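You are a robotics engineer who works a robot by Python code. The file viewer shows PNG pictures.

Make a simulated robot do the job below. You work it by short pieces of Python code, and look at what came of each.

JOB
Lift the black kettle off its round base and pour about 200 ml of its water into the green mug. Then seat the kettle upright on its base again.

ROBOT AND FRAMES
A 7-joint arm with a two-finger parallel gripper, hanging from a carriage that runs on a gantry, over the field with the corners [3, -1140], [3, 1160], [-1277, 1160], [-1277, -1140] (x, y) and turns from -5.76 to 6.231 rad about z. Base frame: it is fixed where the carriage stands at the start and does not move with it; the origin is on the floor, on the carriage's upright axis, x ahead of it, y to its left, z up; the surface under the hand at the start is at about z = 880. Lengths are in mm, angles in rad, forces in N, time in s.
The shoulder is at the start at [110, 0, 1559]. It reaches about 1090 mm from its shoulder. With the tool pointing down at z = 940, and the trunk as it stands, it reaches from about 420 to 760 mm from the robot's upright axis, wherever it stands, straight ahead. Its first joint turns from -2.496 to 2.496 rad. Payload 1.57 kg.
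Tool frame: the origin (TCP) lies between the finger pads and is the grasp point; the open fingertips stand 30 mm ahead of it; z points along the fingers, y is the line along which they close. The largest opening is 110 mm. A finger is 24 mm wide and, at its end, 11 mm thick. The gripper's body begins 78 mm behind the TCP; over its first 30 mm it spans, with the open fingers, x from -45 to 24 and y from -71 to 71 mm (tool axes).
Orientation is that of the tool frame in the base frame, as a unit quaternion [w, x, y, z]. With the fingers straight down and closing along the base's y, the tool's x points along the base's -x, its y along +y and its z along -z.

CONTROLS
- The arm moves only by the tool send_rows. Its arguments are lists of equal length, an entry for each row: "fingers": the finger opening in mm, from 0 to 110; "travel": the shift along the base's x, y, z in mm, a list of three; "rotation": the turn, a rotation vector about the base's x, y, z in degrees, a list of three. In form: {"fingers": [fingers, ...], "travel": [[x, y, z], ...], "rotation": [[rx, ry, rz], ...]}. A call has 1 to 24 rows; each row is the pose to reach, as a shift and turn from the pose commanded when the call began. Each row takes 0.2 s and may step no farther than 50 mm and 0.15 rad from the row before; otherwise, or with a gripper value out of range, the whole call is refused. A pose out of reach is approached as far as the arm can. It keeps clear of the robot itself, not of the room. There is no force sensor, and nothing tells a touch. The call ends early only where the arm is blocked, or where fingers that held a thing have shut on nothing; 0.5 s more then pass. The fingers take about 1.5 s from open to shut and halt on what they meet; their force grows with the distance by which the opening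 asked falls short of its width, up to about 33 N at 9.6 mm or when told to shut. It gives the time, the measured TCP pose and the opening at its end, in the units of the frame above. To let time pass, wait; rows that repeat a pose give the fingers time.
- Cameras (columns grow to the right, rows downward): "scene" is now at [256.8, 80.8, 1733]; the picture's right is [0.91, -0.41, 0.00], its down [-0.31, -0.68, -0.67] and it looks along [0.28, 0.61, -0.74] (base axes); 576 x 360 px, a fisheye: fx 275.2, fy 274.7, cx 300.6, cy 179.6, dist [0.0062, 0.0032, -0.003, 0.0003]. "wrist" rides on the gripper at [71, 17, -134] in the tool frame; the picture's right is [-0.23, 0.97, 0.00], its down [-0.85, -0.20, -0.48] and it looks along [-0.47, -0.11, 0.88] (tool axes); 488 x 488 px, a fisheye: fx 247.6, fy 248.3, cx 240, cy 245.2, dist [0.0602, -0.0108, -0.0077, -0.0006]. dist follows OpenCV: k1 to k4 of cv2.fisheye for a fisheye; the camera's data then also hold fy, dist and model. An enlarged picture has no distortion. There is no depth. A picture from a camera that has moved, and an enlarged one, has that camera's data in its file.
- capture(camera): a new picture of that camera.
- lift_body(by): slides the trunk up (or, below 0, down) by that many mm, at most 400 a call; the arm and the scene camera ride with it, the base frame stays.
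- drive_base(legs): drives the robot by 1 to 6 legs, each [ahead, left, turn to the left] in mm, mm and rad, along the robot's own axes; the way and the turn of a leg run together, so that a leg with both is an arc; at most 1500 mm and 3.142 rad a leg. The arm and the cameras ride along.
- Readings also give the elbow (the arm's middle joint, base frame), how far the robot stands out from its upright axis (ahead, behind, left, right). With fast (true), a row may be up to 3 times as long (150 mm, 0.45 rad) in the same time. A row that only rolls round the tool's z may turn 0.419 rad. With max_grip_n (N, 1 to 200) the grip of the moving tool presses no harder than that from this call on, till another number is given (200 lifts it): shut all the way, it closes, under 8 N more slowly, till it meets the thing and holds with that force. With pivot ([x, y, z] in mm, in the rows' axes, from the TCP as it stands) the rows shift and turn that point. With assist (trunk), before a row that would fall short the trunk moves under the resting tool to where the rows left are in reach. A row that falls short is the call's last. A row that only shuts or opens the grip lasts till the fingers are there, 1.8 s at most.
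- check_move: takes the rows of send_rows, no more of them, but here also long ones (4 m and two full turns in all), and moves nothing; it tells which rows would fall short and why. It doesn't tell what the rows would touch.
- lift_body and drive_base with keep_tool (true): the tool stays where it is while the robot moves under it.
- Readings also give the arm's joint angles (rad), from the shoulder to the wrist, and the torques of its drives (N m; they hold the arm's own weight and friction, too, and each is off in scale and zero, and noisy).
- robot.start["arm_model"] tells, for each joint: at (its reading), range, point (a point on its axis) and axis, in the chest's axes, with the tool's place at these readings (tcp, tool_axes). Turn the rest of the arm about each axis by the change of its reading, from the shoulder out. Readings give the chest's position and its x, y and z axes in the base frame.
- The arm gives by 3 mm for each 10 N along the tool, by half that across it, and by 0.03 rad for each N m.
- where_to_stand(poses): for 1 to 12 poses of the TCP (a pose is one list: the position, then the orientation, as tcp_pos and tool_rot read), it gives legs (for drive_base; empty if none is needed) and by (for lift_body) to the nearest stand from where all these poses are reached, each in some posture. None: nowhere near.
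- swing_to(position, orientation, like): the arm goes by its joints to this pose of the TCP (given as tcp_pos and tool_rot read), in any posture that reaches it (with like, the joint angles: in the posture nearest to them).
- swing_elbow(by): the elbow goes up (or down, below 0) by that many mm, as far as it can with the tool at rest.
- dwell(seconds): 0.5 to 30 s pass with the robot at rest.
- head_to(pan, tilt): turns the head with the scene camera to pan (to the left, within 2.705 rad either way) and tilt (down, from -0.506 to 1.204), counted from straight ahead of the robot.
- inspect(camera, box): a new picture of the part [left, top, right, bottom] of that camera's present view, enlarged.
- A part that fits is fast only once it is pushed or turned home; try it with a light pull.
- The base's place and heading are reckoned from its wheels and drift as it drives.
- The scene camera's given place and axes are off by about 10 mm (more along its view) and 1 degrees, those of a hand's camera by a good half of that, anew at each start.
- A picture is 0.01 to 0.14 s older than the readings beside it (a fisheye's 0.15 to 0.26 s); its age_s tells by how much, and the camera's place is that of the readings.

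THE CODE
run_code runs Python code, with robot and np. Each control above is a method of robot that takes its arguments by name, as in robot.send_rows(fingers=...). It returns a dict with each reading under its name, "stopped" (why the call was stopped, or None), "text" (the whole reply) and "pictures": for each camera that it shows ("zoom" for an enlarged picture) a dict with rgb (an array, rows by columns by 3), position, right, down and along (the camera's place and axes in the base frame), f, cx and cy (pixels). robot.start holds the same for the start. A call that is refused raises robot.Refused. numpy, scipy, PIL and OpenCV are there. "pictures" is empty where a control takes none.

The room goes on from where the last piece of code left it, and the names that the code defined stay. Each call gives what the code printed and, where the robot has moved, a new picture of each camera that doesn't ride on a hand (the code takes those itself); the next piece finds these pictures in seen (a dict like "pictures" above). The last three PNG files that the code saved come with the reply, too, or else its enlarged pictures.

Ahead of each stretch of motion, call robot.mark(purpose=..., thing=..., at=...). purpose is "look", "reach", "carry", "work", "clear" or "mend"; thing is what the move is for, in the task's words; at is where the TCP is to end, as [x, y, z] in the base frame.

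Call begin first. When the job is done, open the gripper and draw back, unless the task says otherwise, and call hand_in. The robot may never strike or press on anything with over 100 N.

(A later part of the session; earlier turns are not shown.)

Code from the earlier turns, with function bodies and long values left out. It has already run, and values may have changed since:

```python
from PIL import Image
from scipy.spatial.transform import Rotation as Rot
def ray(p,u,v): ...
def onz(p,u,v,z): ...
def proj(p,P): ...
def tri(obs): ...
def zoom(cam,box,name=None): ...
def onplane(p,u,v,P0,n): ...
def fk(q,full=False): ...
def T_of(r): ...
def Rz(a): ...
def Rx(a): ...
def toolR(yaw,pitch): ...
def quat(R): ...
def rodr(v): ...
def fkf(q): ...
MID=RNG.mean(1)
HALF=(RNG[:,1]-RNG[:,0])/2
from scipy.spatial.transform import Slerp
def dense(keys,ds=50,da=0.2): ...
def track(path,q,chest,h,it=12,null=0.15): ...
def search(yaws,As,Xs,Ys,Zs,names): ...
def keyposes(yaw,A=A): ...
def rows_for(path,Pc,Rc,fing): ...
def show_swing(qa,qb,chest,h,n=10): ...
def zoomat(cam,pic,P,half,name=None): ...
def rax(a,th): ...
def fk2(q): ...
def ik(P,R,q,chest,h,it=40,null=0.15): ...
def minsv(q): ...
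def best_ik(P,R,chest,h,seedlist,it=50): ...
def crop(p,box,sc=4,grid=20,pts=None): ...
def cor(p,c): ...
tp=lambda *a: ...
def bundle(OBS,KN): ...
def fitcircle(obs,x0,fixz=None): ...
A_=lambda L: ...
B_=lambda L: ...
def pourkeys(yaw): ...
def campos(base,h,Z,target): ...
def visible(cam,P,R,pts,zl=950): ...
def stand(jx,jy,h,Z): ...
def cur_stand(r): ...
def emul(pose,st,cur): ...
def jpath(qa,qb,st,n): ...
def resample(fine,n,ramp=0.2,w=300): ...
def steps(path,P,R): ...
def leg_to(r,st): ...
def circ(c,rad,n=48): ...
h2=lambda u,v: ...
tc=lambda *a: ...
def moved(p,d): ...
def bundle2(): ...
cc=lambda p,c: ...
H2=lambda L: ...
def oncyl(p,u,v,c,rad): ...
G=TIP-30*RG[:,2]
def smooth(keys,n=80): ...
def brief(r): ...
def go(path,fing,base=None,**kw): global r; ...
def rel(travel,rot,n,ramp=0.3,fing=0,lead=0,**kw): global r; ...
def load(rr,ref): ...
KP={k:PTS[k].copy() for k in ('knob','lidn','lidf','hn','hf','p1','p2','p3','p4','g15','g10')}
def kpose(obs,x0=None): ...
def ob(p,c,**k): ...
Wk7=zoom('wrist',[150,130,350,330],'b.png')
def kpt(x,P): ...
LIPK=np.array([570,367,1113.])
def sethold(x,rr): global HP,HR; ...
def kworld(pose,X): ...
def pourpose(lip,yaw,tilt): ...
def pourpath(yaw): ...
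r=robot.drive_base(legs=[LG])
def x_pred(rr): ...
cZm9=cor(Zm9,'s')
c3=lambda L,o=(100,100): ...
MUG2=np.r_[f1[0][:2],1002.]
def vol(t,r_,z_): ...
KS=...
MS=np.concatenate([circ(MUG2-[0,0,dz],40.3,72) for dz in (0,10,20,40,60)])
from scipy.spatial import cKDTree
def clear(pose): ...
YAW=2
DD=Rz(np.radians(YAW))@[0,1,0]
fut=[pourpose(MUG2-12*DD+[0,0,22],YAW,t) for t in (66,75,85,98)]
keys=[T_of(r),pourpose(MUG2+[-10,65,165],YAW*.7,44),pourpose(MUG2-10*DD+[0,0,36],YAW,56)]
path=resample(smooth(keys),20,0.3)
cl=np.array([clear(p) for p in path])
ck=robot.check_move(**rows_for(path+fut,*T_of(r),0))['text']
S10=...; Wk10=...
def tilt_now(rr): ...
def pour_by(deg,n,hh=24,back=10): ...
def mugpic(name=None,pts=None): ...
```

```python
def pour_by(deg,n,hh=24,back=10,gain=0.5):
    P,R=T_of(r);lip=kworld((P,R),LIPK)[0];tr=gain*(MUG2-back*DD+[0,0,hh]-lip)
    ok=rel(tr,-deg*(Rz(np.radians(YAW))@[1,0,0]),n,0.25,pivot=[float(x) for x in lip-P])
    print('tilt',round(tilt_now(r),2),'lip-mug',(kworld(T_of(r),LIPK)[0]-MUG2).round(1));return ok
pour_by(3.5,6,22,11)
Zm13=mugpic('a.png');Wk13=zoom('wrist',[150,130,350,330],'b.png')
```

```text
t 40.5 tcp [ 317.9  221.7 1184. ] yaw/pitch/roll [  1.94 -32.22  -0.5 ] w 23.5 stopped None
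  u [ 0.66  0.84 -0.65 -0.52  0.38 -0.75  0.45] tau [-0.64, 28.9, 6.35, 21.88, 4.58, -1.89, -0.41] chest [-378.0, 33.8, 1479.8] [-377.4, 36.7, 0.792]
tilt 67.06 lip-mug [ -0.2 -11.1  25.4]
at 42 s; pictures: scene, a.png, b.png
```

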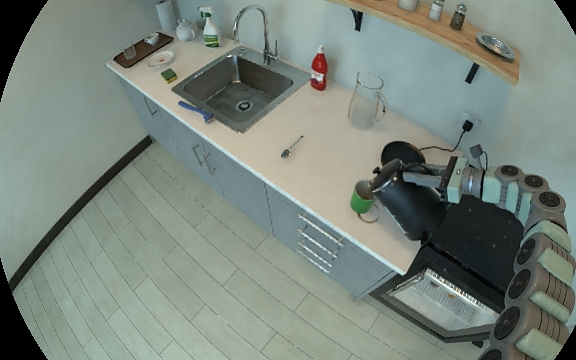

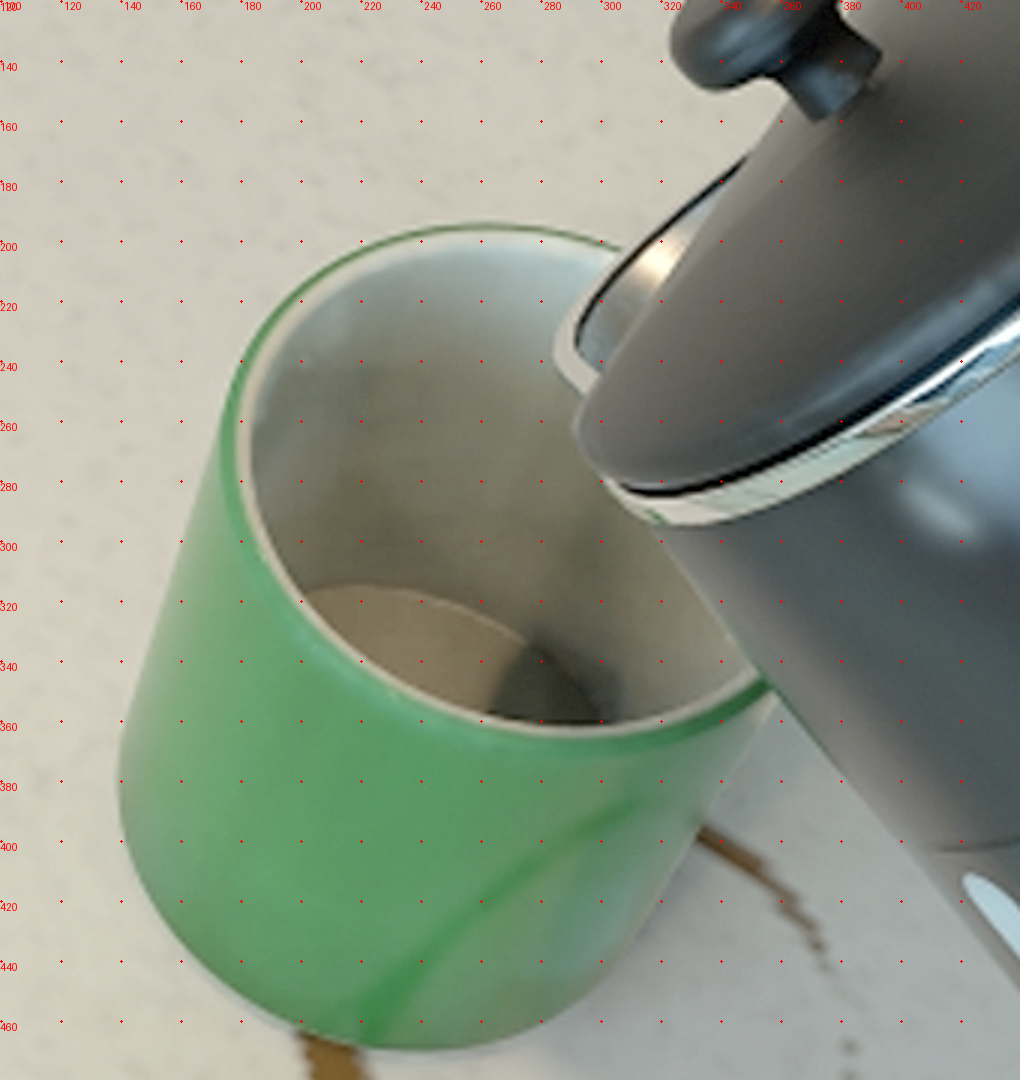

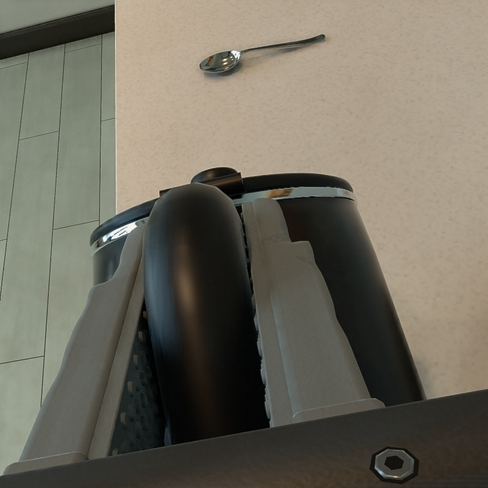

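```python
rK=r
Wk14=zoom('wrist',[150,130,350,330])
im=Image.new('RGB',(1200,800))
for i,Wx in enumerate([Wk7,Wk10,Wk13,Wk14]): im.paste(crop(Wx,(130,150,280,250),4,20),((i%2)*600,(i//2)*400))
im.save('b.png')
Zk14=zoomat('scene',S10,kworld(T_of(r),[571,275,1040])[0],58)
crop(Zk14,(0,0,576,576),2,40,proj(cor(Zk14,'s'),kworld(T_of(r),[LIPK]+list(KP.values())))).save('a.png')
```

```text
at 43 s; pictures: b.png, a.png
```

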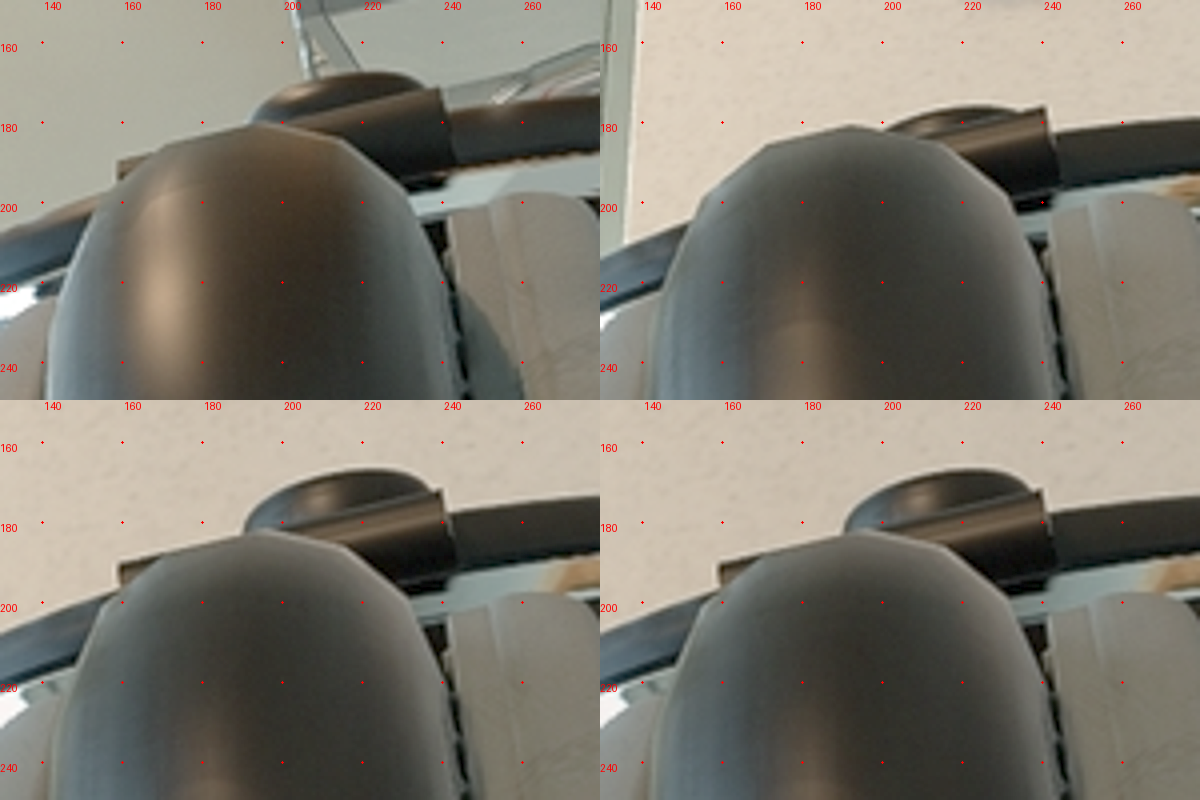

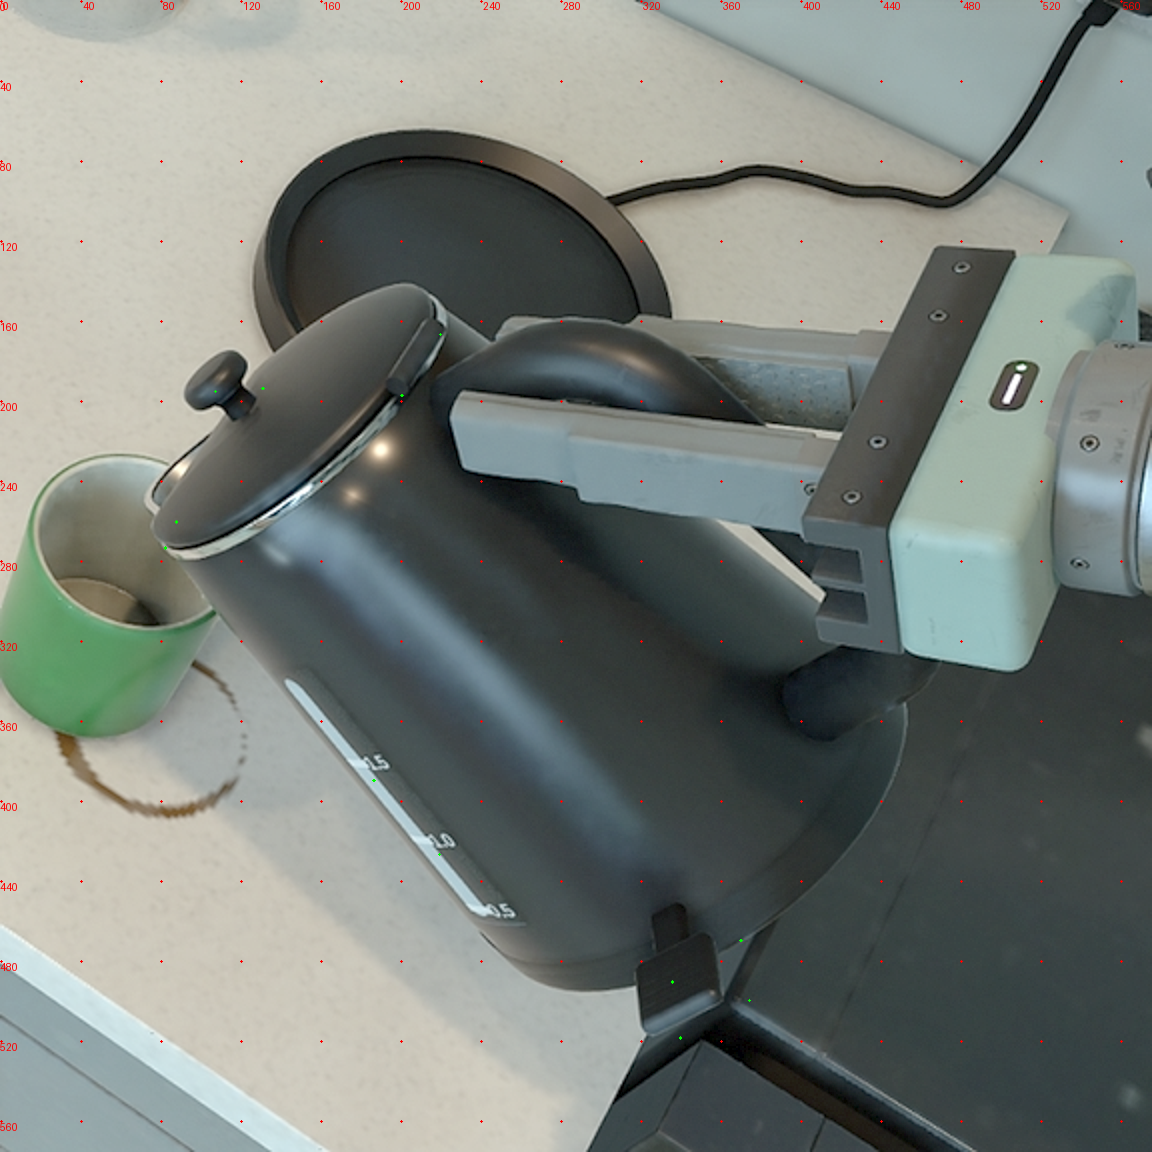

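```python
x14=kpose(ob(Zk14,'s',knob=h2(212,376),lidn=h2(152,530),hn=h2(396,388),hf=h2(434,325),p1=h2(639,977),p2=h2(709,936),p3=h2(717,996),p4=h2(646,1030),g15=h2(350,765),g10=h2(412,841))+ob(Wk14,'w',hf=(243,186)),x_pred(rK))
HOLD1=(HR.copy(),HP.copy())
qK=np.array(rK['joint angles']);CK=cur_stand(rK);PK,RK=T_of(rK)
KB=np.array([571.3,284.5,921.])   # kettle bottom centre (model coords)
BAR=np.array([571.5,160,1035.])
def kframe(K,yaw): 
    Rk=Rz(np.radians(yaw));return lambda X:np.array(K,float)+Rk@(np.array(X,float)-KB)
def regrasp_keys(K,yaw):
    T=kframe(K,yaw);ks=[(T(G+[0,28,45]),toolR(yaw,22)),(T(G),toolR(yaw,22))]
    for a,pt,dz,dep in ((-5,8,15,-8),(-30,0,0,-8),(-60,-5,0,-5),(-90,-5,0,10)):
        R=toolR(yaw+a,pt);ks.append((T(BAR+[0,0,dz])+dep*R[:,2],R))
    return ks
for yaw in (-15,-30):
  ks=regrasp_keys([395,178,905],yaw)
  for Z in (1300,1380,1450):
    for jx,jy in ((-300,112),(-350,112),(-250,112)):
        st=stand(jx,jy,CK[1],Z);keys=[emul((PK,RK),CK,st)]+ks
        qs,es,ps=track(dense(keys,40,0.15),qK,*st,it=15,null=0.05)
        ck=robot.check_move(**rows_for([emul(p,st,CK) for p in ks],PK,RK,0))['text']
        print(yaw,Z,jx,jy,np.abs((qs-MID)/HALF).max(0).round(2),((qs[-1]-MID)/HALF).round(2),round(es.max(),1),ps[:,:,2].min().round(),ck[:90])
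```

```text
shift [-253.1   36.5   95.9] rot [-64.57  -1.23   1.52] rms px 0.96
-15 1300 -300 112 [0.67 1.   1.   1.   1.   1.   0.46] [ 0.04  1.    1.   -1.    1.   -0.43 -0.07] 183.8 992.0 would fall short: row 1, 2, 3 (row 1: the arm can't take that pose from this posture; shor
-15 1300 -350 112 [0.67 0.82 0.66 0.61 0.68 0.96 0.99] [ 0.43 -0.   -0.58  0.52 -0.2  -0.25  0.99] 76.2 923.0 would fall short: row 1, 2, 3, 4, 5, 6 (row 1: the arm can't take that pose from this post
-15 1300 -250 112 [1.   0.82 1.   0.84 0.6  0.94 0.81] [ 0.38 -0.18 -0.79  0.78 -0.12 -0.29  0.81] 48.9 952.0 every row is in reach
-15 1380 -300 112 [0.67 0.82 0.66 0.61 0.67 1.   0.96] [ 0.43 -0.13 -0.53  0.53 -0.14 -0.17  0.96] 77.1 968.0 would fall short: row 1, 2, 3, 4 (row 1: the arm can't take that pose from this posture; s
-15 1380 -350 112 [0.67 0.85 1.   1.   1.   1.   0.46] [ 0.    0.81  1.   -1.    1.   -0.54  0.02] 131.0 998.0 would fall short: row 1, 2, 3, 4 (row 1: the arm can't take that pose from this posture; s
-15 1380 -250 112 [0.7  0.82 1.   0.67 1.   1.   0.61] [ 0.18 -0.25  0.68  0.67  0.94  0.47  0.42] 29.9 994.0 would fall short: row 2, 3 (row 2: joint 6 at its end (1 is at the shoulder); short by 51.
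-15 1450 -300 112 [1.   0.82 1.   1.   1.   1.   0.46] [ 1.    0.11 -1.   -0.84  1.   -0.5  -0.29] 116.1 997.0 would fall short: row 1, 2, 3, 4 (row 1: the arm can't take that pose from this posture; s
-15 1450 -350 112 [0.76 0.82 1.   1.   1.   0.99 0.46] [-0.01  0.74  1.   -1.    1.   -0.54  0.05] 180.3 997.0 would fall short: row 1, 2, 3, 4 (row 1: the arm can't take that pose from this posture; s
-15 1450 -250 112 [0.68 0.82 1.   1.   1.   1.   0.46] [-0.03  0.6   1.   -1.    1.   -0.63  0.11] 121.8 971.0 would fall short: row 1, 2, 3, 4 (row 1: the arm can't take that pose from this posture; s
-30 1300 -300 112 [1.   0.82 1.   0.83 0.96 0.75 0.46] [ 1.   -0.29 -1.   -0.72  0.95 -0.64 -0.46] 207.7 872.0 would fall short: row 6 (row 6: joint 3, 7 at its end (1 is at the shoulder); short by 3.0
-30 1300 -350 112 [0.8  0.82 1.   0.68 0.63 0.78 1.  ] [ 0.48 -0.12 -1.    0.5  -0.39 -0.12  1.  ] 51.1 953.0 would fall short: row 6 (row 6: joint 3, 7 at its end (1 is at the shoulder); short by 5.0
-30 1300 -250 112 [0.96 0.82 1.   0.93 0.46 0.93 1.  ] [ 0.33 -0.19 -1.    0.74 -0.41 -0.14  1.  ] 16.2 918.0 would fall short: row 6 (row 6: joint 3, 7 at its end (1 is at the shoulder); short by 2.0
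-30 1380 -300 112 [0.98 0.82 0.99 0.65 0.6  0.83 0.65] [ 0.51 -0.24 -0.99  0.38  0.1   0.1   0.53] 0.0 978.0 every row is in reach
-30 1380 -350 112 [0.7  0.82 1.   1.   1.   0.89 0.46] [ 0.02  0.82  1.   -1.    1.   -0.53  0.02] 158.3 970.0 would fall short: row 1, 2, 3 (row 1: the arm can't take that pose from this posture; shor
-30 1380 -250 112 [1.   0.82 1.   1.   1.   0.83 0.46] [ 1.    0.02 -1.   -1.    1.   -0.83 -0.37] 157.2 915.0 every row is in reach
-30 1450 -300 112 [0.73 0.82 1.   1.   1.   0.92 0.46] [-0.01  0.71  1.   -1.    1.   -0.54  0.08] 182.4 975.0 would fall short: row 2, 3 (row 2: the arm can't take that pose from this posture; short b
-30 1450 -350 112 [0.68 0.82 0.89 0.53 0.7  0.89 0.83] [ 0.66 -0.17 -0.89  0.    0.01  0.26  0.67] 72.6 1005.0 would fall short: row 1, 2, 3 (row 1: the arm can't take that pose from this posture; shor
-30 1450 -250 112 [1.   0.82 1.   1.   1.   0.88 0.46] [ 1.    0.11 -1.   -1.    1.   -0.75 -0.32] 125.5 977.0 every row is in reach
at 43 s; pictures: scene
```

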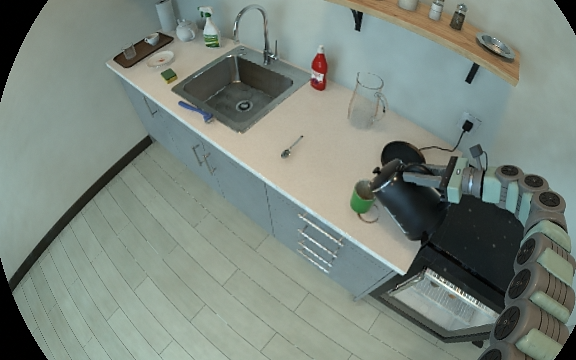

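```python
SD2=[[0.55,0.5,-0.45,-0.5,0.56,-0.84,0.33],[0.45,0.1,-0.4,-0.1,0.6,-0.5,0.3],[0.4,-0.1,-0.3,0.3,0.5,-0.3,0.4]]
Ds=(600,680,760,840,920)
for rho in (65,50,35,20):
    for dz in (260,330,400,470):
        out=[]
        for D in Ds:
            st=stand(0,0,0.79,1000+dz)
            c,q,pts=best_ik(np.array([D,0,1000.]),toolR(rho,0),*st,SD2,60)
            out.append('%4.2f/%4.2f/%4d/j4%5.2f'%(c,minsv(q),pts[:,2].min()-1000,((q-MID)/HALF)[3]) if c<=1 else ' '*22)
        print(rho,dz,' | '.join(out))
```

```text
65 260                        |                        |                        |                        |                       
65 330                        |                        |                        |                        |                       
65 400                        |                        |                        |                        |                       
65 470                        |                        |                        |                        |                       
50 260                        |                        |                        |                        |                       
50 330                        |                        |                        |                        |                       
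50 400                        |                        |                        |                        |                       
50 470                        |                        |                        |                        |                       
35 260                        |                        |                        |                        |                       
35 330                        |                        |                        |                        |                       
35 400                        |                        |                        |                        |                       
35 470                        |                        |                        |                        |                       
20 260                        |                        |                        |                        |                       
20 330                        |                        |                        |                        |                       
20 400                        |                        |                        |                        |                       
20 470                        |                        |                        |                        |
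at 43 s; pictures: none, as the robot has not moved
```

```python
print(Ds)
for rho in (65,50,35,20):
    for dz in (260,330,400,470):
        out=[]
        for D in Ds:
            st=stand(0,0,0.79,1000+dz)
            c,q,pts=best_ik(np.array([D,0,1000.]),toolR(rho-90,0),*st,SD2,60);u=(q-MID)/HALF
            out.append('%4.2f/%4.2f/%4d/j4%5.2f j5%5.2f j6%5.2f'%(c,minsv(q),pts[:,2].min()-1000,u[3],u[4],u[5]) if c<=1 else ' '*38)
        print(rho,dz,' | '.join(out))
```

```text
(600, 680, 760, 840, 920)
65 260 0.81/0.29/ -69/j4 0.28 j5 0.62 j6-0.81 | 0.76/0.16/   0/j4-0.30 j5 0.46 j6-0.71 |                                        |                                        |                                       
65 330 0.82/0.26/ -23/j4 0.18 j5 0.61 j6-0.82 | 0.75/0.10/   0/j4-0.32 j5 0.49 j6-0.75 |                                        |                                        |                                       
65 400 0.81/0.17/   0/j4-0.55 j5 0.45 j6-0.70 | 0.97/0.02/   7/j4-0.39 j5 0.55 j6-0.81 |                                        |                                        |                                       
65 470 0.80/0.05/   0/j4-0.37 j5 0.49 j6-0.80 |                                        |                                        |                                        |                                       
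50 260 0.69/0.32/-103/j4 0.50 j5 0.59 j6-0.65 | 0.65/0.28/ -71/j4 0.30 j5 0.54 j6-0.65 | 0.62/0.17/ -13/j4-0.02 j5 0.50 j6-0.62 | 0.96/0.02/   7/j4-0.41 j5 0.59 j6-0.60 |                                       
50 330 0.65/0.30/ -55/j4 0.40 j5 0.59 j6-0.65 | 0.65/0.25/ -25/j4 0.19 j5 0.55 j6-0.65 | 0.60/0.10/   0/j4-0.28 j5 0.54 j6-0.60 |                                        |                                       
50 400 0.67/0.27/  -8/j4 0.28 j5 0.59 j6-0.67 | 0.66/0.19/   0/j4 0.03 j5 0.56 j6-0.66 | 0.89/0.06/   9/j4-0.58 j5 0.61 j6-0.65 |                                        |                                       
50 470 0.69/0.22/   0/j4 0.10 j5 0.59 j6-0.69 | 0.67/0.05/   0/j4-0.34 j5 0.58 j6-0.67 |                                        |                                        |                                       
35 260 0.75/0.33/-130/j4 0.69 j5 0.41 j6-0.62 | 0.70/0.30/-102/j4 0.50 j5 0.38 j6-0.58 | 0.64/0.23/ -61/j4 0.26 j5 0.40 j6-0.51 | 0.52/0.13/   0/j4-0.11 j5 0.52 j6-0.43 |                                       
35 330 0.67/0.31/ -78/j4 0.59 j5 0.45 j6-0.58 | 0.63/0.27/ -54/j4 0.40 j5 0.43 j6-0.54 | 0.55/0.20/ -14/j4 0.13 j5 0.46 j6-0.48 | 0.66/0.02/   0/j4-0.41 j5 0.66 j6-0.48 |                                       
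35 400 0.58/0.28/ -30/j4 0.46 j5 0.49 j6-0.56 | 0.54/0.24/  -5/j4 0.26 j5 0.48 j6-0.52 | 0.54/0.14/   0/j4-0.06 j5 0.54 j6-0.47 |                                        |                                       
35 470 0.56/0.25/   0/j4 0.30 j5 0.53 j6-0.56 | 0.55/0.18/   0/j4 0.06 j5 0.54 j6-0.52 | 0.78/0.02/   3/j4-0.41 j5 0.71 j6-0.55 |                                        |                                       
20 260 0.81/0.30/-133/j4 0.81 j5 0.26 j6-0.56 | 0.73/0.29/-109/j4 0.63 j5 0.23 j6-0.51 | 0.71/0.24/ -82/j4 0.40 j5 0.26 j6-0.41 | 0.64/0.15/ -35/j4 0.11 j5 0.36 j6-0.28 | 0.86/0.04/   5/j4-0.49 j5 0.75 j6-0.33
20 330 0.70/0.27/ -79/j4 0.70 j5 0.31 j6-0.50 | 0.67/0.25/ -63/j4 0.52 j5 0.31 j6-0.44 | 0.62/0.19/ -37/j4 0.29 j5 0.35 j6-0.34 | 0.52/0.11/   0/j4-0.03 j5 0.52 j6-0.26 |                                       
20 400 0.60/0.24/ -35/j4 0.57 j5 0.40 j6-0.43 | 0.57/0.21/ -18/j4 0.39 j5 0.41 j6-0.38 | 0.50/0.15/   0/j4 0.15 j5 0.50 j6-0.30 | 0.76/0.07/   0/j4-0.29 j5 0.76 j6-0.32 |                                       
20 470 0.52/0.21/   0/j4 0.41 j5 0.52 j6-0.38 | 0.53/0.18/   0/j4 0.21 j5 0.51 j6-0.36 | 0.63/0.10/   0/j4-0.16 j5 0.63 j6-0.33 |                                        |
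at 43 s; pictures: none, as the robot has not moved
```

```python
sethold(x14,rK);HOLD2=(HR.copy(),HP.copy())
cZk14=cor(Zk14,'s')
print('counter end',[onz(cZk14,*h2(*uv),905).round() for uv in [(1068,214),(586,1150),(650,1035)]],'front',[onz(cZk14,*h2(*uv),905).round() for uv in [(0,925),(325,1150)]])
print('mug handle',onz(cZm9,*c3([(850,235)])[0],980).round(),'mug foot',[round(np.linalg.norm(onz(cZm9,u,v,907)[:2]-MUG2[:2]),1) for u,v in c3([(450,993),(330,968),(220,885),(560,968)])])
BR2=fitcircle([(cZk14,H2([(420,130),(330,150),(280,200),(520,148),(610,203),(665,285)]))],[572,285,927,90],927.3);print(BR2)
MS=np.r_[MS,[[378+a,296,z] for a in (-10,0,10) for z in (940,960,980)]];MT=cKDTree(MS)
FE=KB+[0,76,0]
def pose_by(X,W,yaw,tilt):
    Rk=Rz(np.radians(yaw))@Rx(-np.radians(tilt));R=Rk@HR.T
    return np.array(W,float)-R@(HP+HR@(np.array(X)-G)),R
for KY,K in ((-25,[362,176,905]),(-28,[365,176,905])):
    T=kframe(K,KY)
    HR,HP=HOLD1
    pre=pose_by(FE,T(FE)+[0,0,16],KY,13)
    mid=((PK+pre[0])/2+[0,-22,18],Slerp([0,1],Rot.from_matrix([RK,pre[1]]))(0.45).as_matrix())
    path=resample(smooth([(PK,RK),mid,pre]),20,0.3)
    for HR,HP in (HOLD1,HOLD2): print(np.array([clear(p) for p in path]).T.round())
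    fin=(T(G),pre[1])
    print(pre[0],robot.check_move(**rows_for(path+[fin],PK,RK,0))['text'])
    qs,es,ps=track(path+dense([pre,fin],15),qK,*CK,it=15,null=0.03)
    print(es.round(1),ps[:,:,2].min(1).round());print(((qs[-1]-MID)/HALF).round(2),minsv(qs[-1]))
```

```text
counter end [array([815.,  79., 905.]), array([252.,  76., 905.]), array([308.,  75., 905.])] front [array([192., 291., 905.]), array([192., 151., 905.])]
mug handle [381. 314. 980.] mug foot [np.float64(35.7), np.float64(35.9), np.float64(36.3), np.float64(35.8)]
(array([575. , 286.7, 927. ,  90.1]), np.float64(0.23))
[[27. 28. 29. 32. 36. 41. 47. 53. 54. 54. 53. 51. 49. 46. 43. 40. 38. 36.
  35. 35.]
 [53. 51. 49. 45. 41. 37. 32. 29. 26. 24. 22. 20. 19. 17. 17. 16. 16. 16.
  16. 16.]]
[[26. 27. 29. 32. 35. 41. 45. 48. 49. 49. 48. 46. 44. 41. 38. 36. 34. 31.
  29. 29.]
 [46. 44. 42. 40. 36. 32. 29. 26. 24. 23. 22. 21. 20. 20. 20. 20. 20. 21.
  21. 21.]]
[ 339.941  124.596 1123.084] would fall short: row 17, 18, 19, 20, 21 (row 17: the arm can't take that pose from this posture; short by 7.0 mm and 0.052 rad; the last pose is in reach with the trunk moved by -100.0 mm; with assist the robot looks for a place from which the rows are in reach)
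[ 0.   0.   0.   0.   0.   0.   0.   0.   0.   0.   0.   0.   0.   0.
  0.   4.  11.7 15.7 18.4 19.3 19.3 26.8 34.7 43.1 51.9 61.1] [1275. 1273. 1269. 1262. 1253. 1242. 1228. 1214. 1200. 1185. 1169. 1149.
 1127. 1105. 1084. 1069. 1059. 1052. 1047. 1045. 1046. 1038. 1033. 1026.
 1020. 1015.]
[ 0.51  0.35  0.1  -0.38  0.66 -0.95  0.33] 0.03758003263213682
[[27. 28. 29. 32. 36. 41. 47. 53. 54. 54. 53. 52. 50. 47. 44. 42. 40. 38.
  37. 36.]
 [53. 51. 49. 45. 42. 37. 32. 29. 26. 24. 22. 20. 19. 17. 17. 16. 16. 16.
  16. 16.]]
[[26. 27. 29. 32. 35. 41. 45. 48. 49. 49. 48. 47. 45. 42. 40. 38. 35. 32.
  30. 29.]
 [46. 44. 42. 40. 36. 32. 29. 26. 24. 23. 22. 21. 21. 20. 20. 20. 20. 21.
  21. 21.]]
[ 340.281  125.821 1123.084] would fall short: row 20, 21 (row 20: the arm can't take that pose from this posture; short by 4.0 mm and 0.017 rad; the last pose is in reach with the trunk moved by -100.0 mm; with assist the robot looks for a place from which the rows are in reach)
[ 0.   0.   0.   0.   0.   0.   0.   0.   0.   0.   0.   0.   0.   0.
  0.   0.   0.   0.9  2.9  3.6  3.6 12.5 19.8 27.4 35.6 44. ] [1275. 1273. 1269. 1262. 1253. 1242. 1228. 1214. 1200. 1185. 1169. 1149.
 1127. 1105. 1084. 1067. 1054. 1044. 1040. 1038. 1038. 1032. 1026. 1019.
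 1013. 1007.]
[ 0.51  0.34  0.1  -0.38  0.67 -0.93  0.32] 0.03584403097967385
at 43 s; pictures: scene
```

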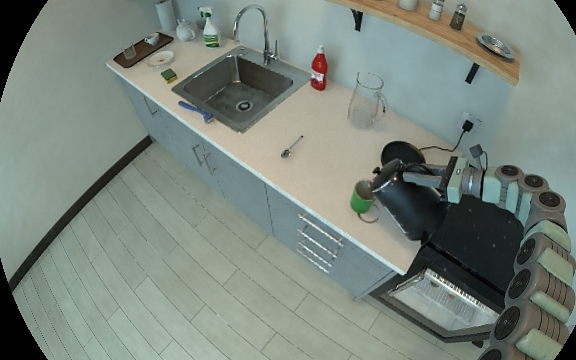

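```python
KY=-25;K=np.array([378,178,905.]);T=kframe(K,KY)
MS=np.r_[MS,[[381+a,312,z] for a in (-20,-10,0) for z in (940,960,980)]];MT=cKDTree(MS)
HR,HP=HOLD1
pre=pose_by(FE,T(FE)+[0,0,20],KY,13);fin=(T(G),pre[1]);DZ=125
hi=(pre[0]+[0,0,DZ],pre[1])
mid=((PK+hi[0])/2+[0,-10,15],Slerp([0,1],Rot.from_matrix([RK,pre[1]]))(0.45).as_matrix())
path=resample(smooth([(PK,RK),mid,hi]),18,0.3)
for HR,HP in (HOLD2,HOLD1): print(np.array([clear(p) for p in path+[pre]]).T.round())
ck=robot.check_move(**rows_for(path+[(fin[0]+[0,0,DZ],fin[1])],PK,RK,0))['text'];print(ck)
qs,es,ps=track(path+dense([hi,(fin[0]+[0,0,DZ],fin[1])],15),qK,*CK,it=15,null=0.03)
print(es.round(1),ps[-1,:,2].min()-DZ);print(((qs[-1]-MID)/HALF).round(2),minsv(qs[-1]),np.abs((qs-MID)/HALF).max(0))
if ck.startswith('every') and es.max()<2:
    robot.mark(purpose='mend',thing='black kettle (it slips in the grip, set it down to grip anew)',at=[float(x) for x in fin[0]])
    go(path,0);rL=r;print(hi[0])
    Wk15=zoom('wrist',[150,130,350,330],'b.png')
    S15=robot.capture(camera='scene')['pictures']['scene']
    Zk15=zoomat('scene',S15,kworld(T_of(r),[571,275,1020])[0],58)
    crop(Zk15,(0,0,576,576),2,40,proj(cor(Zk15,'s'),kworld(T_of(r),[LIPK]+list(KP.values())))).save('a.png')
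```

```text
[[ 27.  31.  37.  45.  54.  64.  70.  73.  74.  73.  70.  65.  63.  63.
   65.  67.  69.  70.  27.]
 [ 47.  48.  51.  56.  61.  69.  76.  83.  89.  97. 106. 115. 125. 134.
  141. 146. 149. 150.  25.]]
[[ 28.  32.  40.  50.  60.  70.  77.  81.  82.  81.  79.  74.  69.  67.
   67.  68.  69.  69.  35.]
 [ 53.  55.  57.  61.  66.  73.  79.  85.  90.  97. 105. 113. 122. 130.
  137. 141. 144. 145.  20.]]
every row is in reach
[0. 0. 0. 0. 0. 0. 0. 0. 0. 0. 0. 0. 0. 0. 0. 0. 0. 0. 0. 0. 0. 0. 0. 0.] 976.9745837401515
[ 0.66  0.41 -0.27 -0.32  0.6  -0.86  0.39] 0.09564676055197097 [0.761 0.826 0.667 0.51  0.596 0.856 0.458]
t 46.7 tcp [ 358.1  125.9 1248.8] yaw/pitch/roll [-24.94  20.33  -0.67] w 24.1 stopped None
  u [ 0.73  0.38 -0.52 -0.23  0.55 -0.77  0.44] tau [-0.78, 25.83, -12.86, 19.14, 6.65, -4.44, -0.38] chest [-377.8, 33.9, 1479.5] [-377.4, 36.7, 0.792]
[ 355.941  126.596 1252.084]
at 47 s; pictures: scene, b.png, a.png
```

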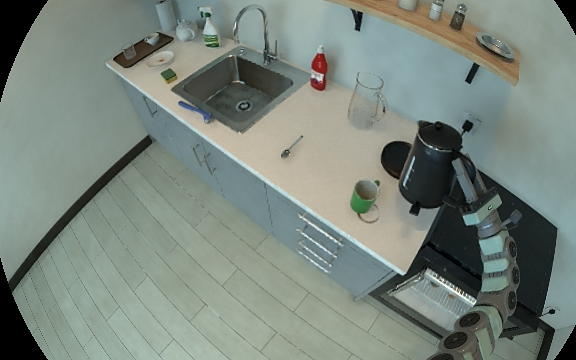

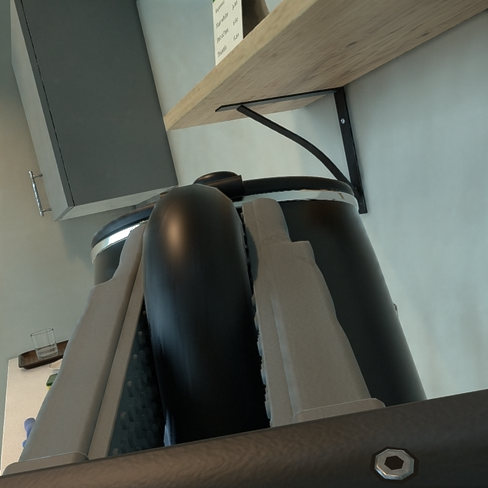

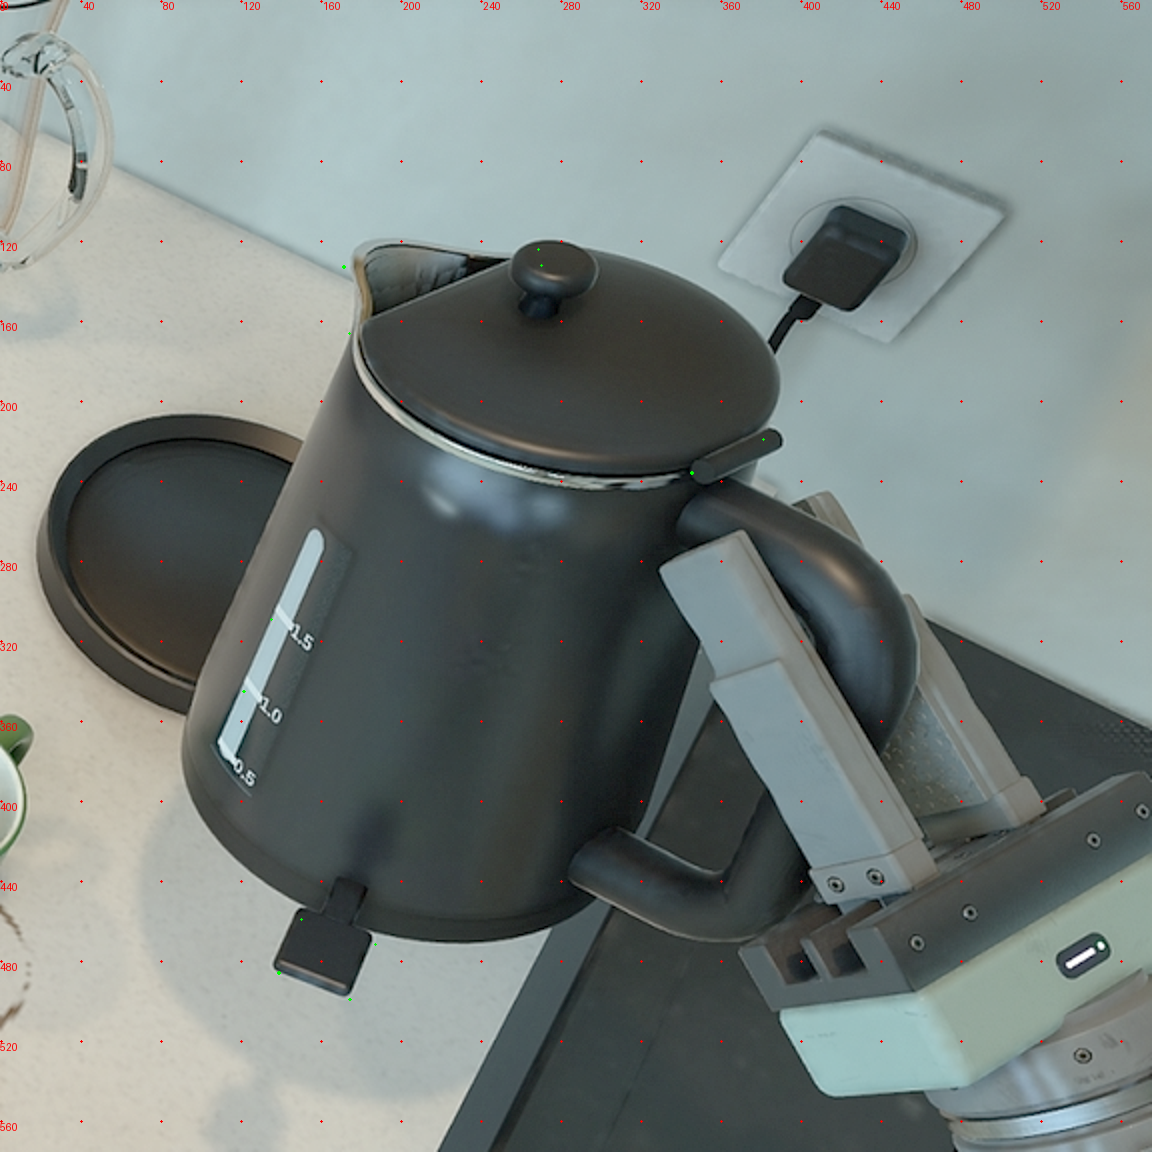

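```python
x15=kpose(ob(Zk15,'s',knob=h2(555,264),lidn=h2(363,323),hn=h2(700,473),hf=h2(775,437),p1=h2(301,910),p2=h2(371,936),p3=h2(347,988),p4=h2(276,961),g15=h2(275,606),g10=h2(245,680))+ob(Wk15,'w',hf=(243,187)),x_pred(rL))
sethold(x15,rL);fe=kworld(T_of(r),FE)[0];print(fe,tilt_now(r),clear((T_of(r)[0]-[0,0,fe[2]-905],T_of(r)[1])))
r=robot.lift_body(by=float(905+16-fe[2]));brief(r)
P,R=T_of(r);fe=kworld((P,R),FE)[0];t_=tilt_now(r);print(fe,t_)
ax=Rz(np.radians(KY))@[1,0,0];down=np.array([0,0,905-fe[2]])
arc=[(fe+down+rodr(ax*np.radians(a))@(P-fe),rodr(ax*np.radians(a*.15))@R) for a in np.linspace(0,t_-1.3,6)]
path=resample([(P,R)]+arc,14,0.25);print(path[-1][0])
go(path,0);rM=r
Wk16=zoom('wrist',[150,130,350,330],'b.png')
S16=robot.capture(camera='scene')['pictures']['scene']
Zk16=zoomat('scene',S16,T([571,260,1020]),58)
crop(Zk16,(0,0,576,576),2,40).save('a.png')
```

```text
shift [-214.7  -61.4  161.3] rot [-12.91   3.02 -25.25] rms px 0.89
[ 413.9    244.135 1046.43 ] 13.149716105853434 (np.float64(34.47058836747636), np.float64(-0.14246854077157423))
t 48.7 tcp [ 357.1  125.3 1123.7] yaw/pitch/roll [-25.27  21.92  -1.09] w 24.0 stopped None
  u [ 0.73  0.38 -0.53 -0.26  0.56 -0.77  0.43] tau [-0.78, 24.18, -14.06, 20.19, 6.56, -4.76, -0.31] chest [-378.0, 33.9, 1354.8] [-377.4, 36.7, 0.792]
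[414.671 248.831 925.023] 11.580000880634518
[ 343.04    95.149 1076.166]
t 51.9 tcp [ 340.8   94.4 1078.9] yaw/pitch/roll [-24.99  26.26  -0.92] w 24.1 stopped None
  u [ 0.64  0.44 -0.25 -0.39  0.63 -0.87  0.36] tau [-0.69, 16.79, -1.94, 4.13, 1.14, 2.22, -0.29] chest [-377.8, 32.3, 1354.2] [-377.4, 36.7, 0.792]
at 52 s; pictures: scene, b.png, a.png
```

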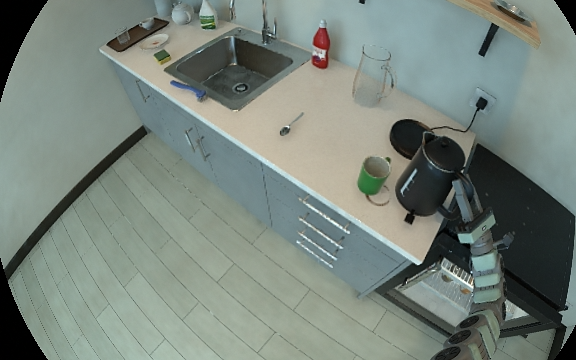

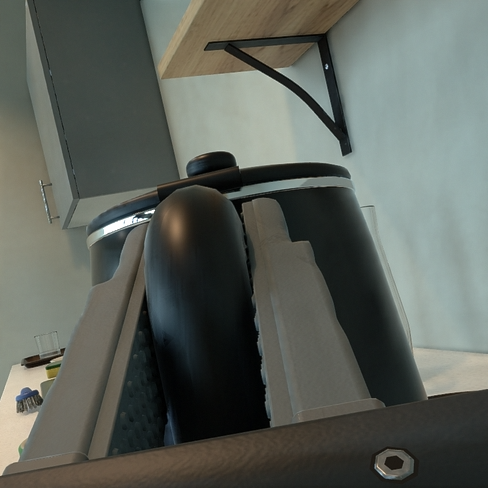

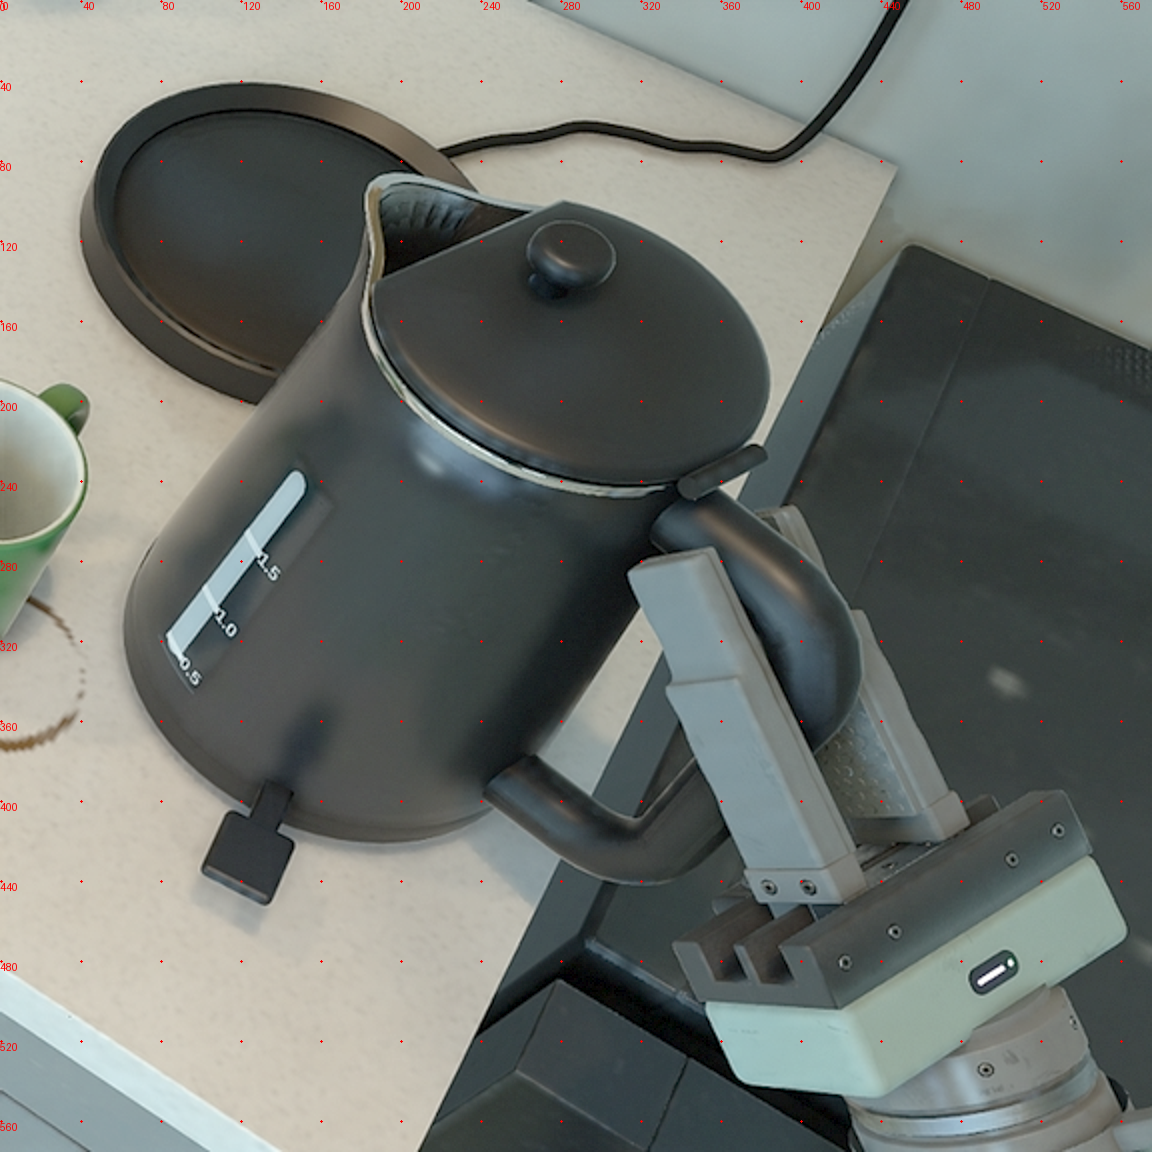

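```python
x16=kpose(ob(Zk16,'s',knob=h2(573,250),lidn=h2(376,281),lidf=h2(565,202),hn=h2(688,489),hf=h2(760,453),p1=h2(230,813),p2=h2(293,842),p3=h2(267,898),p4=h2(203,868),g15=h2(245,531),g10=h2(203,587))+ob(Wk16,'w',hf=(240,176),hn=(157,196)),x_pred(rM))
def kinfo(x):
    print('bottom centre',kpt(x,KB).round(1),'front',kpt(x,FE).round(1),'back',kpt(x,KB-[0,76,0]).round(1),'bar',kpt(x,BAR).round(1),'yaw,pitch,roll',Rot.from_rotvec(x[3:]).as_euler('ZXY',degrees=True).round(2))
kinfo(x16)
```

```text
shift [-230.7  -88.6   -9.1] rot [ -2.43   0.61 -25.79] rms px 0.79
bottom centre [381.2 179.5 907.7] front [414.2 247.9 904.4] back [348.1 111.2 911. ] bar [ 329.5   71.9 1027. ] yaw,pitch,roll [-25.79  -2.48   0.05]
at 52 s; pictures: none, as the robot has not moved
```

```python
KY=-25.8;dK=Rz(np.radians(KY))@[0,1,0];ax=Rz(np.radians(KY))@[1,0,0]
P,R=T_of(r);CM=cur_stand(r)
flat=(P-6.5*dK+[0,0,-6.8],rodr(ax*np.radians(-2))@R)
B0=np.array([327.5,67.7,1019.]);KC=np.array([381.2,179.5,904.5])
def about_bar(a,dep,pt=0,dz=0,B=None):
    Rr=toolR(KY+a,pt);return ((B0 if B is None else B)+[0,0,dz]+dep*Rr[:,2],Rr)
back=about_bar(-8,-66,0,6)
bp=resample(smooth([flat,(flat[0]-45*dK+[0,0,-16],toolR(KY,14)),back]),11,0.3)
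print(robot.check_move(**rows_for([flat]+bp,P,R,50))['text'])
qs,es,ps=track([flat]+bp,np.array(r['joint angles']),*CM,it=15,null=0.03);print(es.max(),ps[:,:,2].min(1).round(),((qs[-1]-MID)/HALF).round(2))
stU=(CM[0]+[0,0,135],CM[1]);nxt=[back,about_bar(-42,-62),about_bar(-42,12)]
print(robot.check_move(**rows_for([flat]+bp+[emul(p,stU,CM) for p in nxt],P,R,50))['text'])
qs2,es2,ps2=track(dense([emul(back,CM,stU)]+nxt,30,.1),qs[-1],*stU,it=15,null=0.03);print(es2.max(),ps2[:,:,2].min(1).round(),((qs2[-1]-MID)/HALF).round(2),min(minsv(q) for q in qs2))
go(resample([(P,R),flat],3,0.4),0)
rel([0,0,0],[0,0,0],1,fing=56)
Wk17=zoom('wrist',[150,130,350,330],'b.png')
Zk17=zoomat('scene',S16,T([571,260,1020]),58,'a.png')
```

```text
every row is in reach
7.797480897732453e-09 [ 970.  971.  975.  983.  992. 1001. 1009. 1015. 1020. 1023. 1024. 1025.] [ 0.91  0.15 -0.72 -0.    0.29 -0.87  0.51]
every row is in reach
5.6466915496900485e-08 [1160. 1133. 1106. 1079. 1052. 1025. 1024. 1023. 1022. 1021. 1020. 1019.
 1019. 1019. 1019.] [ 0.75 -0.17 -0.57  0.23  0.33 -0.57  0.43] 0.057209239014896864
t 52.9 tcp [ 340.1   91.2 1074. ] yaw/pitch/roll [-24.66  24.19  -0.69] w 24.1 stopped None
  u [ 0.63  0.45 -0.22 -0.4   0.62 -0.87  0.36] tau [-0.16, 17.41, -0.95, 5.15, 1.95, 2.75, -0.27] chest [-377.7, 32.4, 1354.2] [-377.4, 36.7, 0.792]
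t 54.6 tcp [ 341.1   90.1 1070.5] yaw/pitch/roll [-25.19  21.6   -1.18] w 56.0 stopped None
  u [ 0.68  0.42 -0.31 -0.34  0.59 -0.84  0.38] tau [-0.97, 16.06, -2.72, 4.8, 2.13, -0.3, -0.37] chest [-377.5, 32.3, 1354.2] [-377.4, 36.7, 0.792]
at 55 s; pictures: scene, b.png, a.png
```

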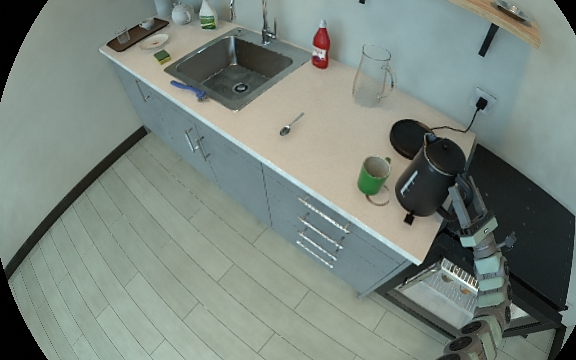

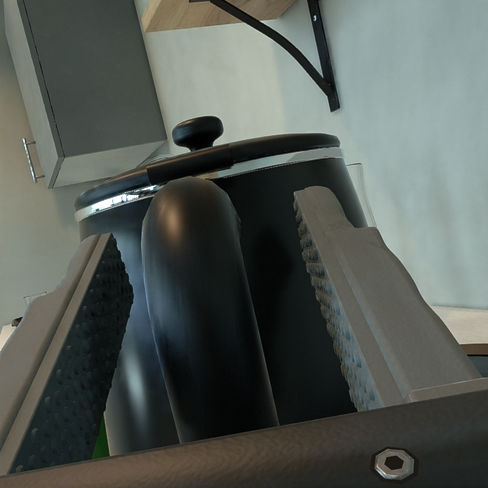

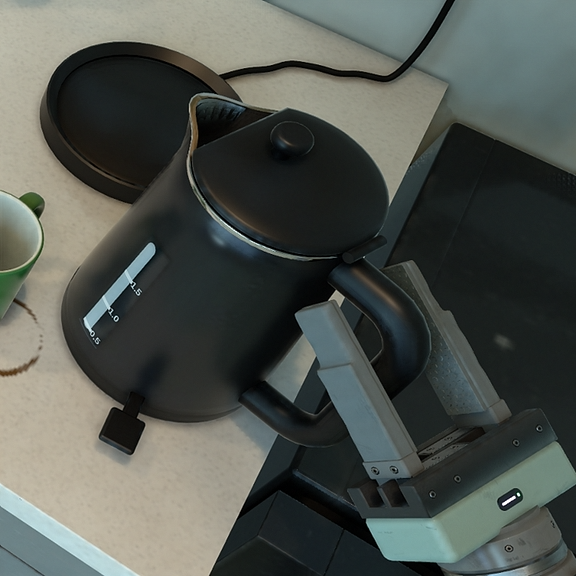

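```python
rN=r
x17=kpose(ob(Zk17,'s',knob=(292,136),lidn=(193,150),lidf=(288,109),hn=(348,257),hf=(383,239),p1=(113,407),p2=(144,422),p3=(131,450),p4=(100,435),g15=(124,270),g10=(102,297))+ob(Wk17,'w',hf=(232,154),hn=(148,175),knob=(196,121)),x16);kinfo(x17)
B0=kpt(x17,BAR);KY=Rot.from_rotvec(x17[3:]).as_euler('ZXY',degrees=True)[0];dK=Rz(np.radians(KY))@[0,1,0]
HS=np.array([[571.5,y,z] for y,z in [(221,1101),(210,1102),(200,1103),(190,1104),(180,1103),(170,1097),(163,1085)]+[(160,z) for z in range(1075,980,-5)]+[(165,972),(175,966),(185,965),(195,964),(205,963)]])
def fingers_pts(w):
    return np.array([[x,sg*(w/2+t),z] for sg in(-1,1) for x in (-12,0,12) for z in range(-78,31,4) for t in ((0,11) if z>5 else (0,16))]+[[x,y,z] for x in range(-45,25,8) for y in range(-56,57,8) for z in (-78,-108)],float)
def hand_clear(pose,x,w):
    F=pose[0]+fingers_pts(w)@pose[1].T;Fk=(F-G-x[:3])@rodr(x[3:])+G
    return round(cKDTree(HS).query(Fk)[0].min()-12),round(cKDTree(np.r_[KS,[KP[k] for k in('p1','p2','p3','p4')]]).query(Fk)[0].min())
P,R=T_of(r);CM=cur_stand(r)
for aa in (-35,-42):
    bp=resample(smooth([(P,R),(P-45*dK+[0,0,-16],toolR(KY,14)),about_bar(-12,-66,3,10),about_bar(aa,-64)]),16,0.25)
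    print(steps(bp,P,R),[hand_clear(p,x17,56) for p in bp])
    nx=[about_bar(aa,12),about_bar(aa,12,0,30)]
    print(robot.check_move(**rows_for(bp+nx,P,R,56))['text'])
    qs,es,ps=track(bp+dense([bp[-1]]+nx,20),np.array(r['joint angles']),*CM,it=15,null=0.03);print(es.max(),ps[:,:,2].min(1).round(),((qs[15]-MID)/HALF).round(2),np.abs((qs-MID)/HALF).max(0))
```

```text
shift [-231.3  -93.6  -17. ] rot [ -0.24  -0.42 -25.71] rms px 1.02
bottom centre [384.7 180.  903.8] front [417.7 248.5 903.6] back [351.7 111.6 904. ] bar [ 330.2   68.4 1018.1] yaw,pitch,roll [-25.71  -0.14  -0.46]
(np.float64(20.023699626083214), 0.0717877363593557) [(15, 13), (14, 20), (14, 31), (15, 47), (15, 64), (18, 75), (25, 83), (32, 88), (34, 89), (36, 89), (36, 87), (35, 84), (34, 79), (33, 75), (32, 72), (32, 71)]
every row is in reach
1.1981190471653456e-09 [ 980.  982.  987.  994. 1001. 1006. 1009. 1011. 1010. 1003.  995.  988.
  982.  978.  973.  970.  967.  967.  968.  970.  972.  976.  981.] [ 0.71 -0.2  -0.57  0.61  0.29 -0.8   0.6 ] [0.909 0.417 0.746 0.607 0.59  0.919 0.637]
(np.float64(21.479210286247795), 0.08199357160149358) [(15, 13), (14, 21), (14, 34), (15, 53), (16, 69), (22, 79), (30, 87), (34, 89), (36, 89), (36, 88), (36, 85), (34, 80), (33, 75), (32, 70), (32, 66), (32, 65)]
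every row is in reach
1.0992237201010398e-09 [ 980.  983.  989.  997. 1004. 1008. 1011. 1011. 1009. 1002.  995.  988.
  983.  978.  975.  971.  967.  968.  968.  970.  971.  975.  980.] [ 0.66 -0.26 -0.61  0.68  0.27 -0.74  0.6 ] [0.923 0.417 0.787 0.685 0.589 0.927 0.644]
at 55 s; pictures: scene
```

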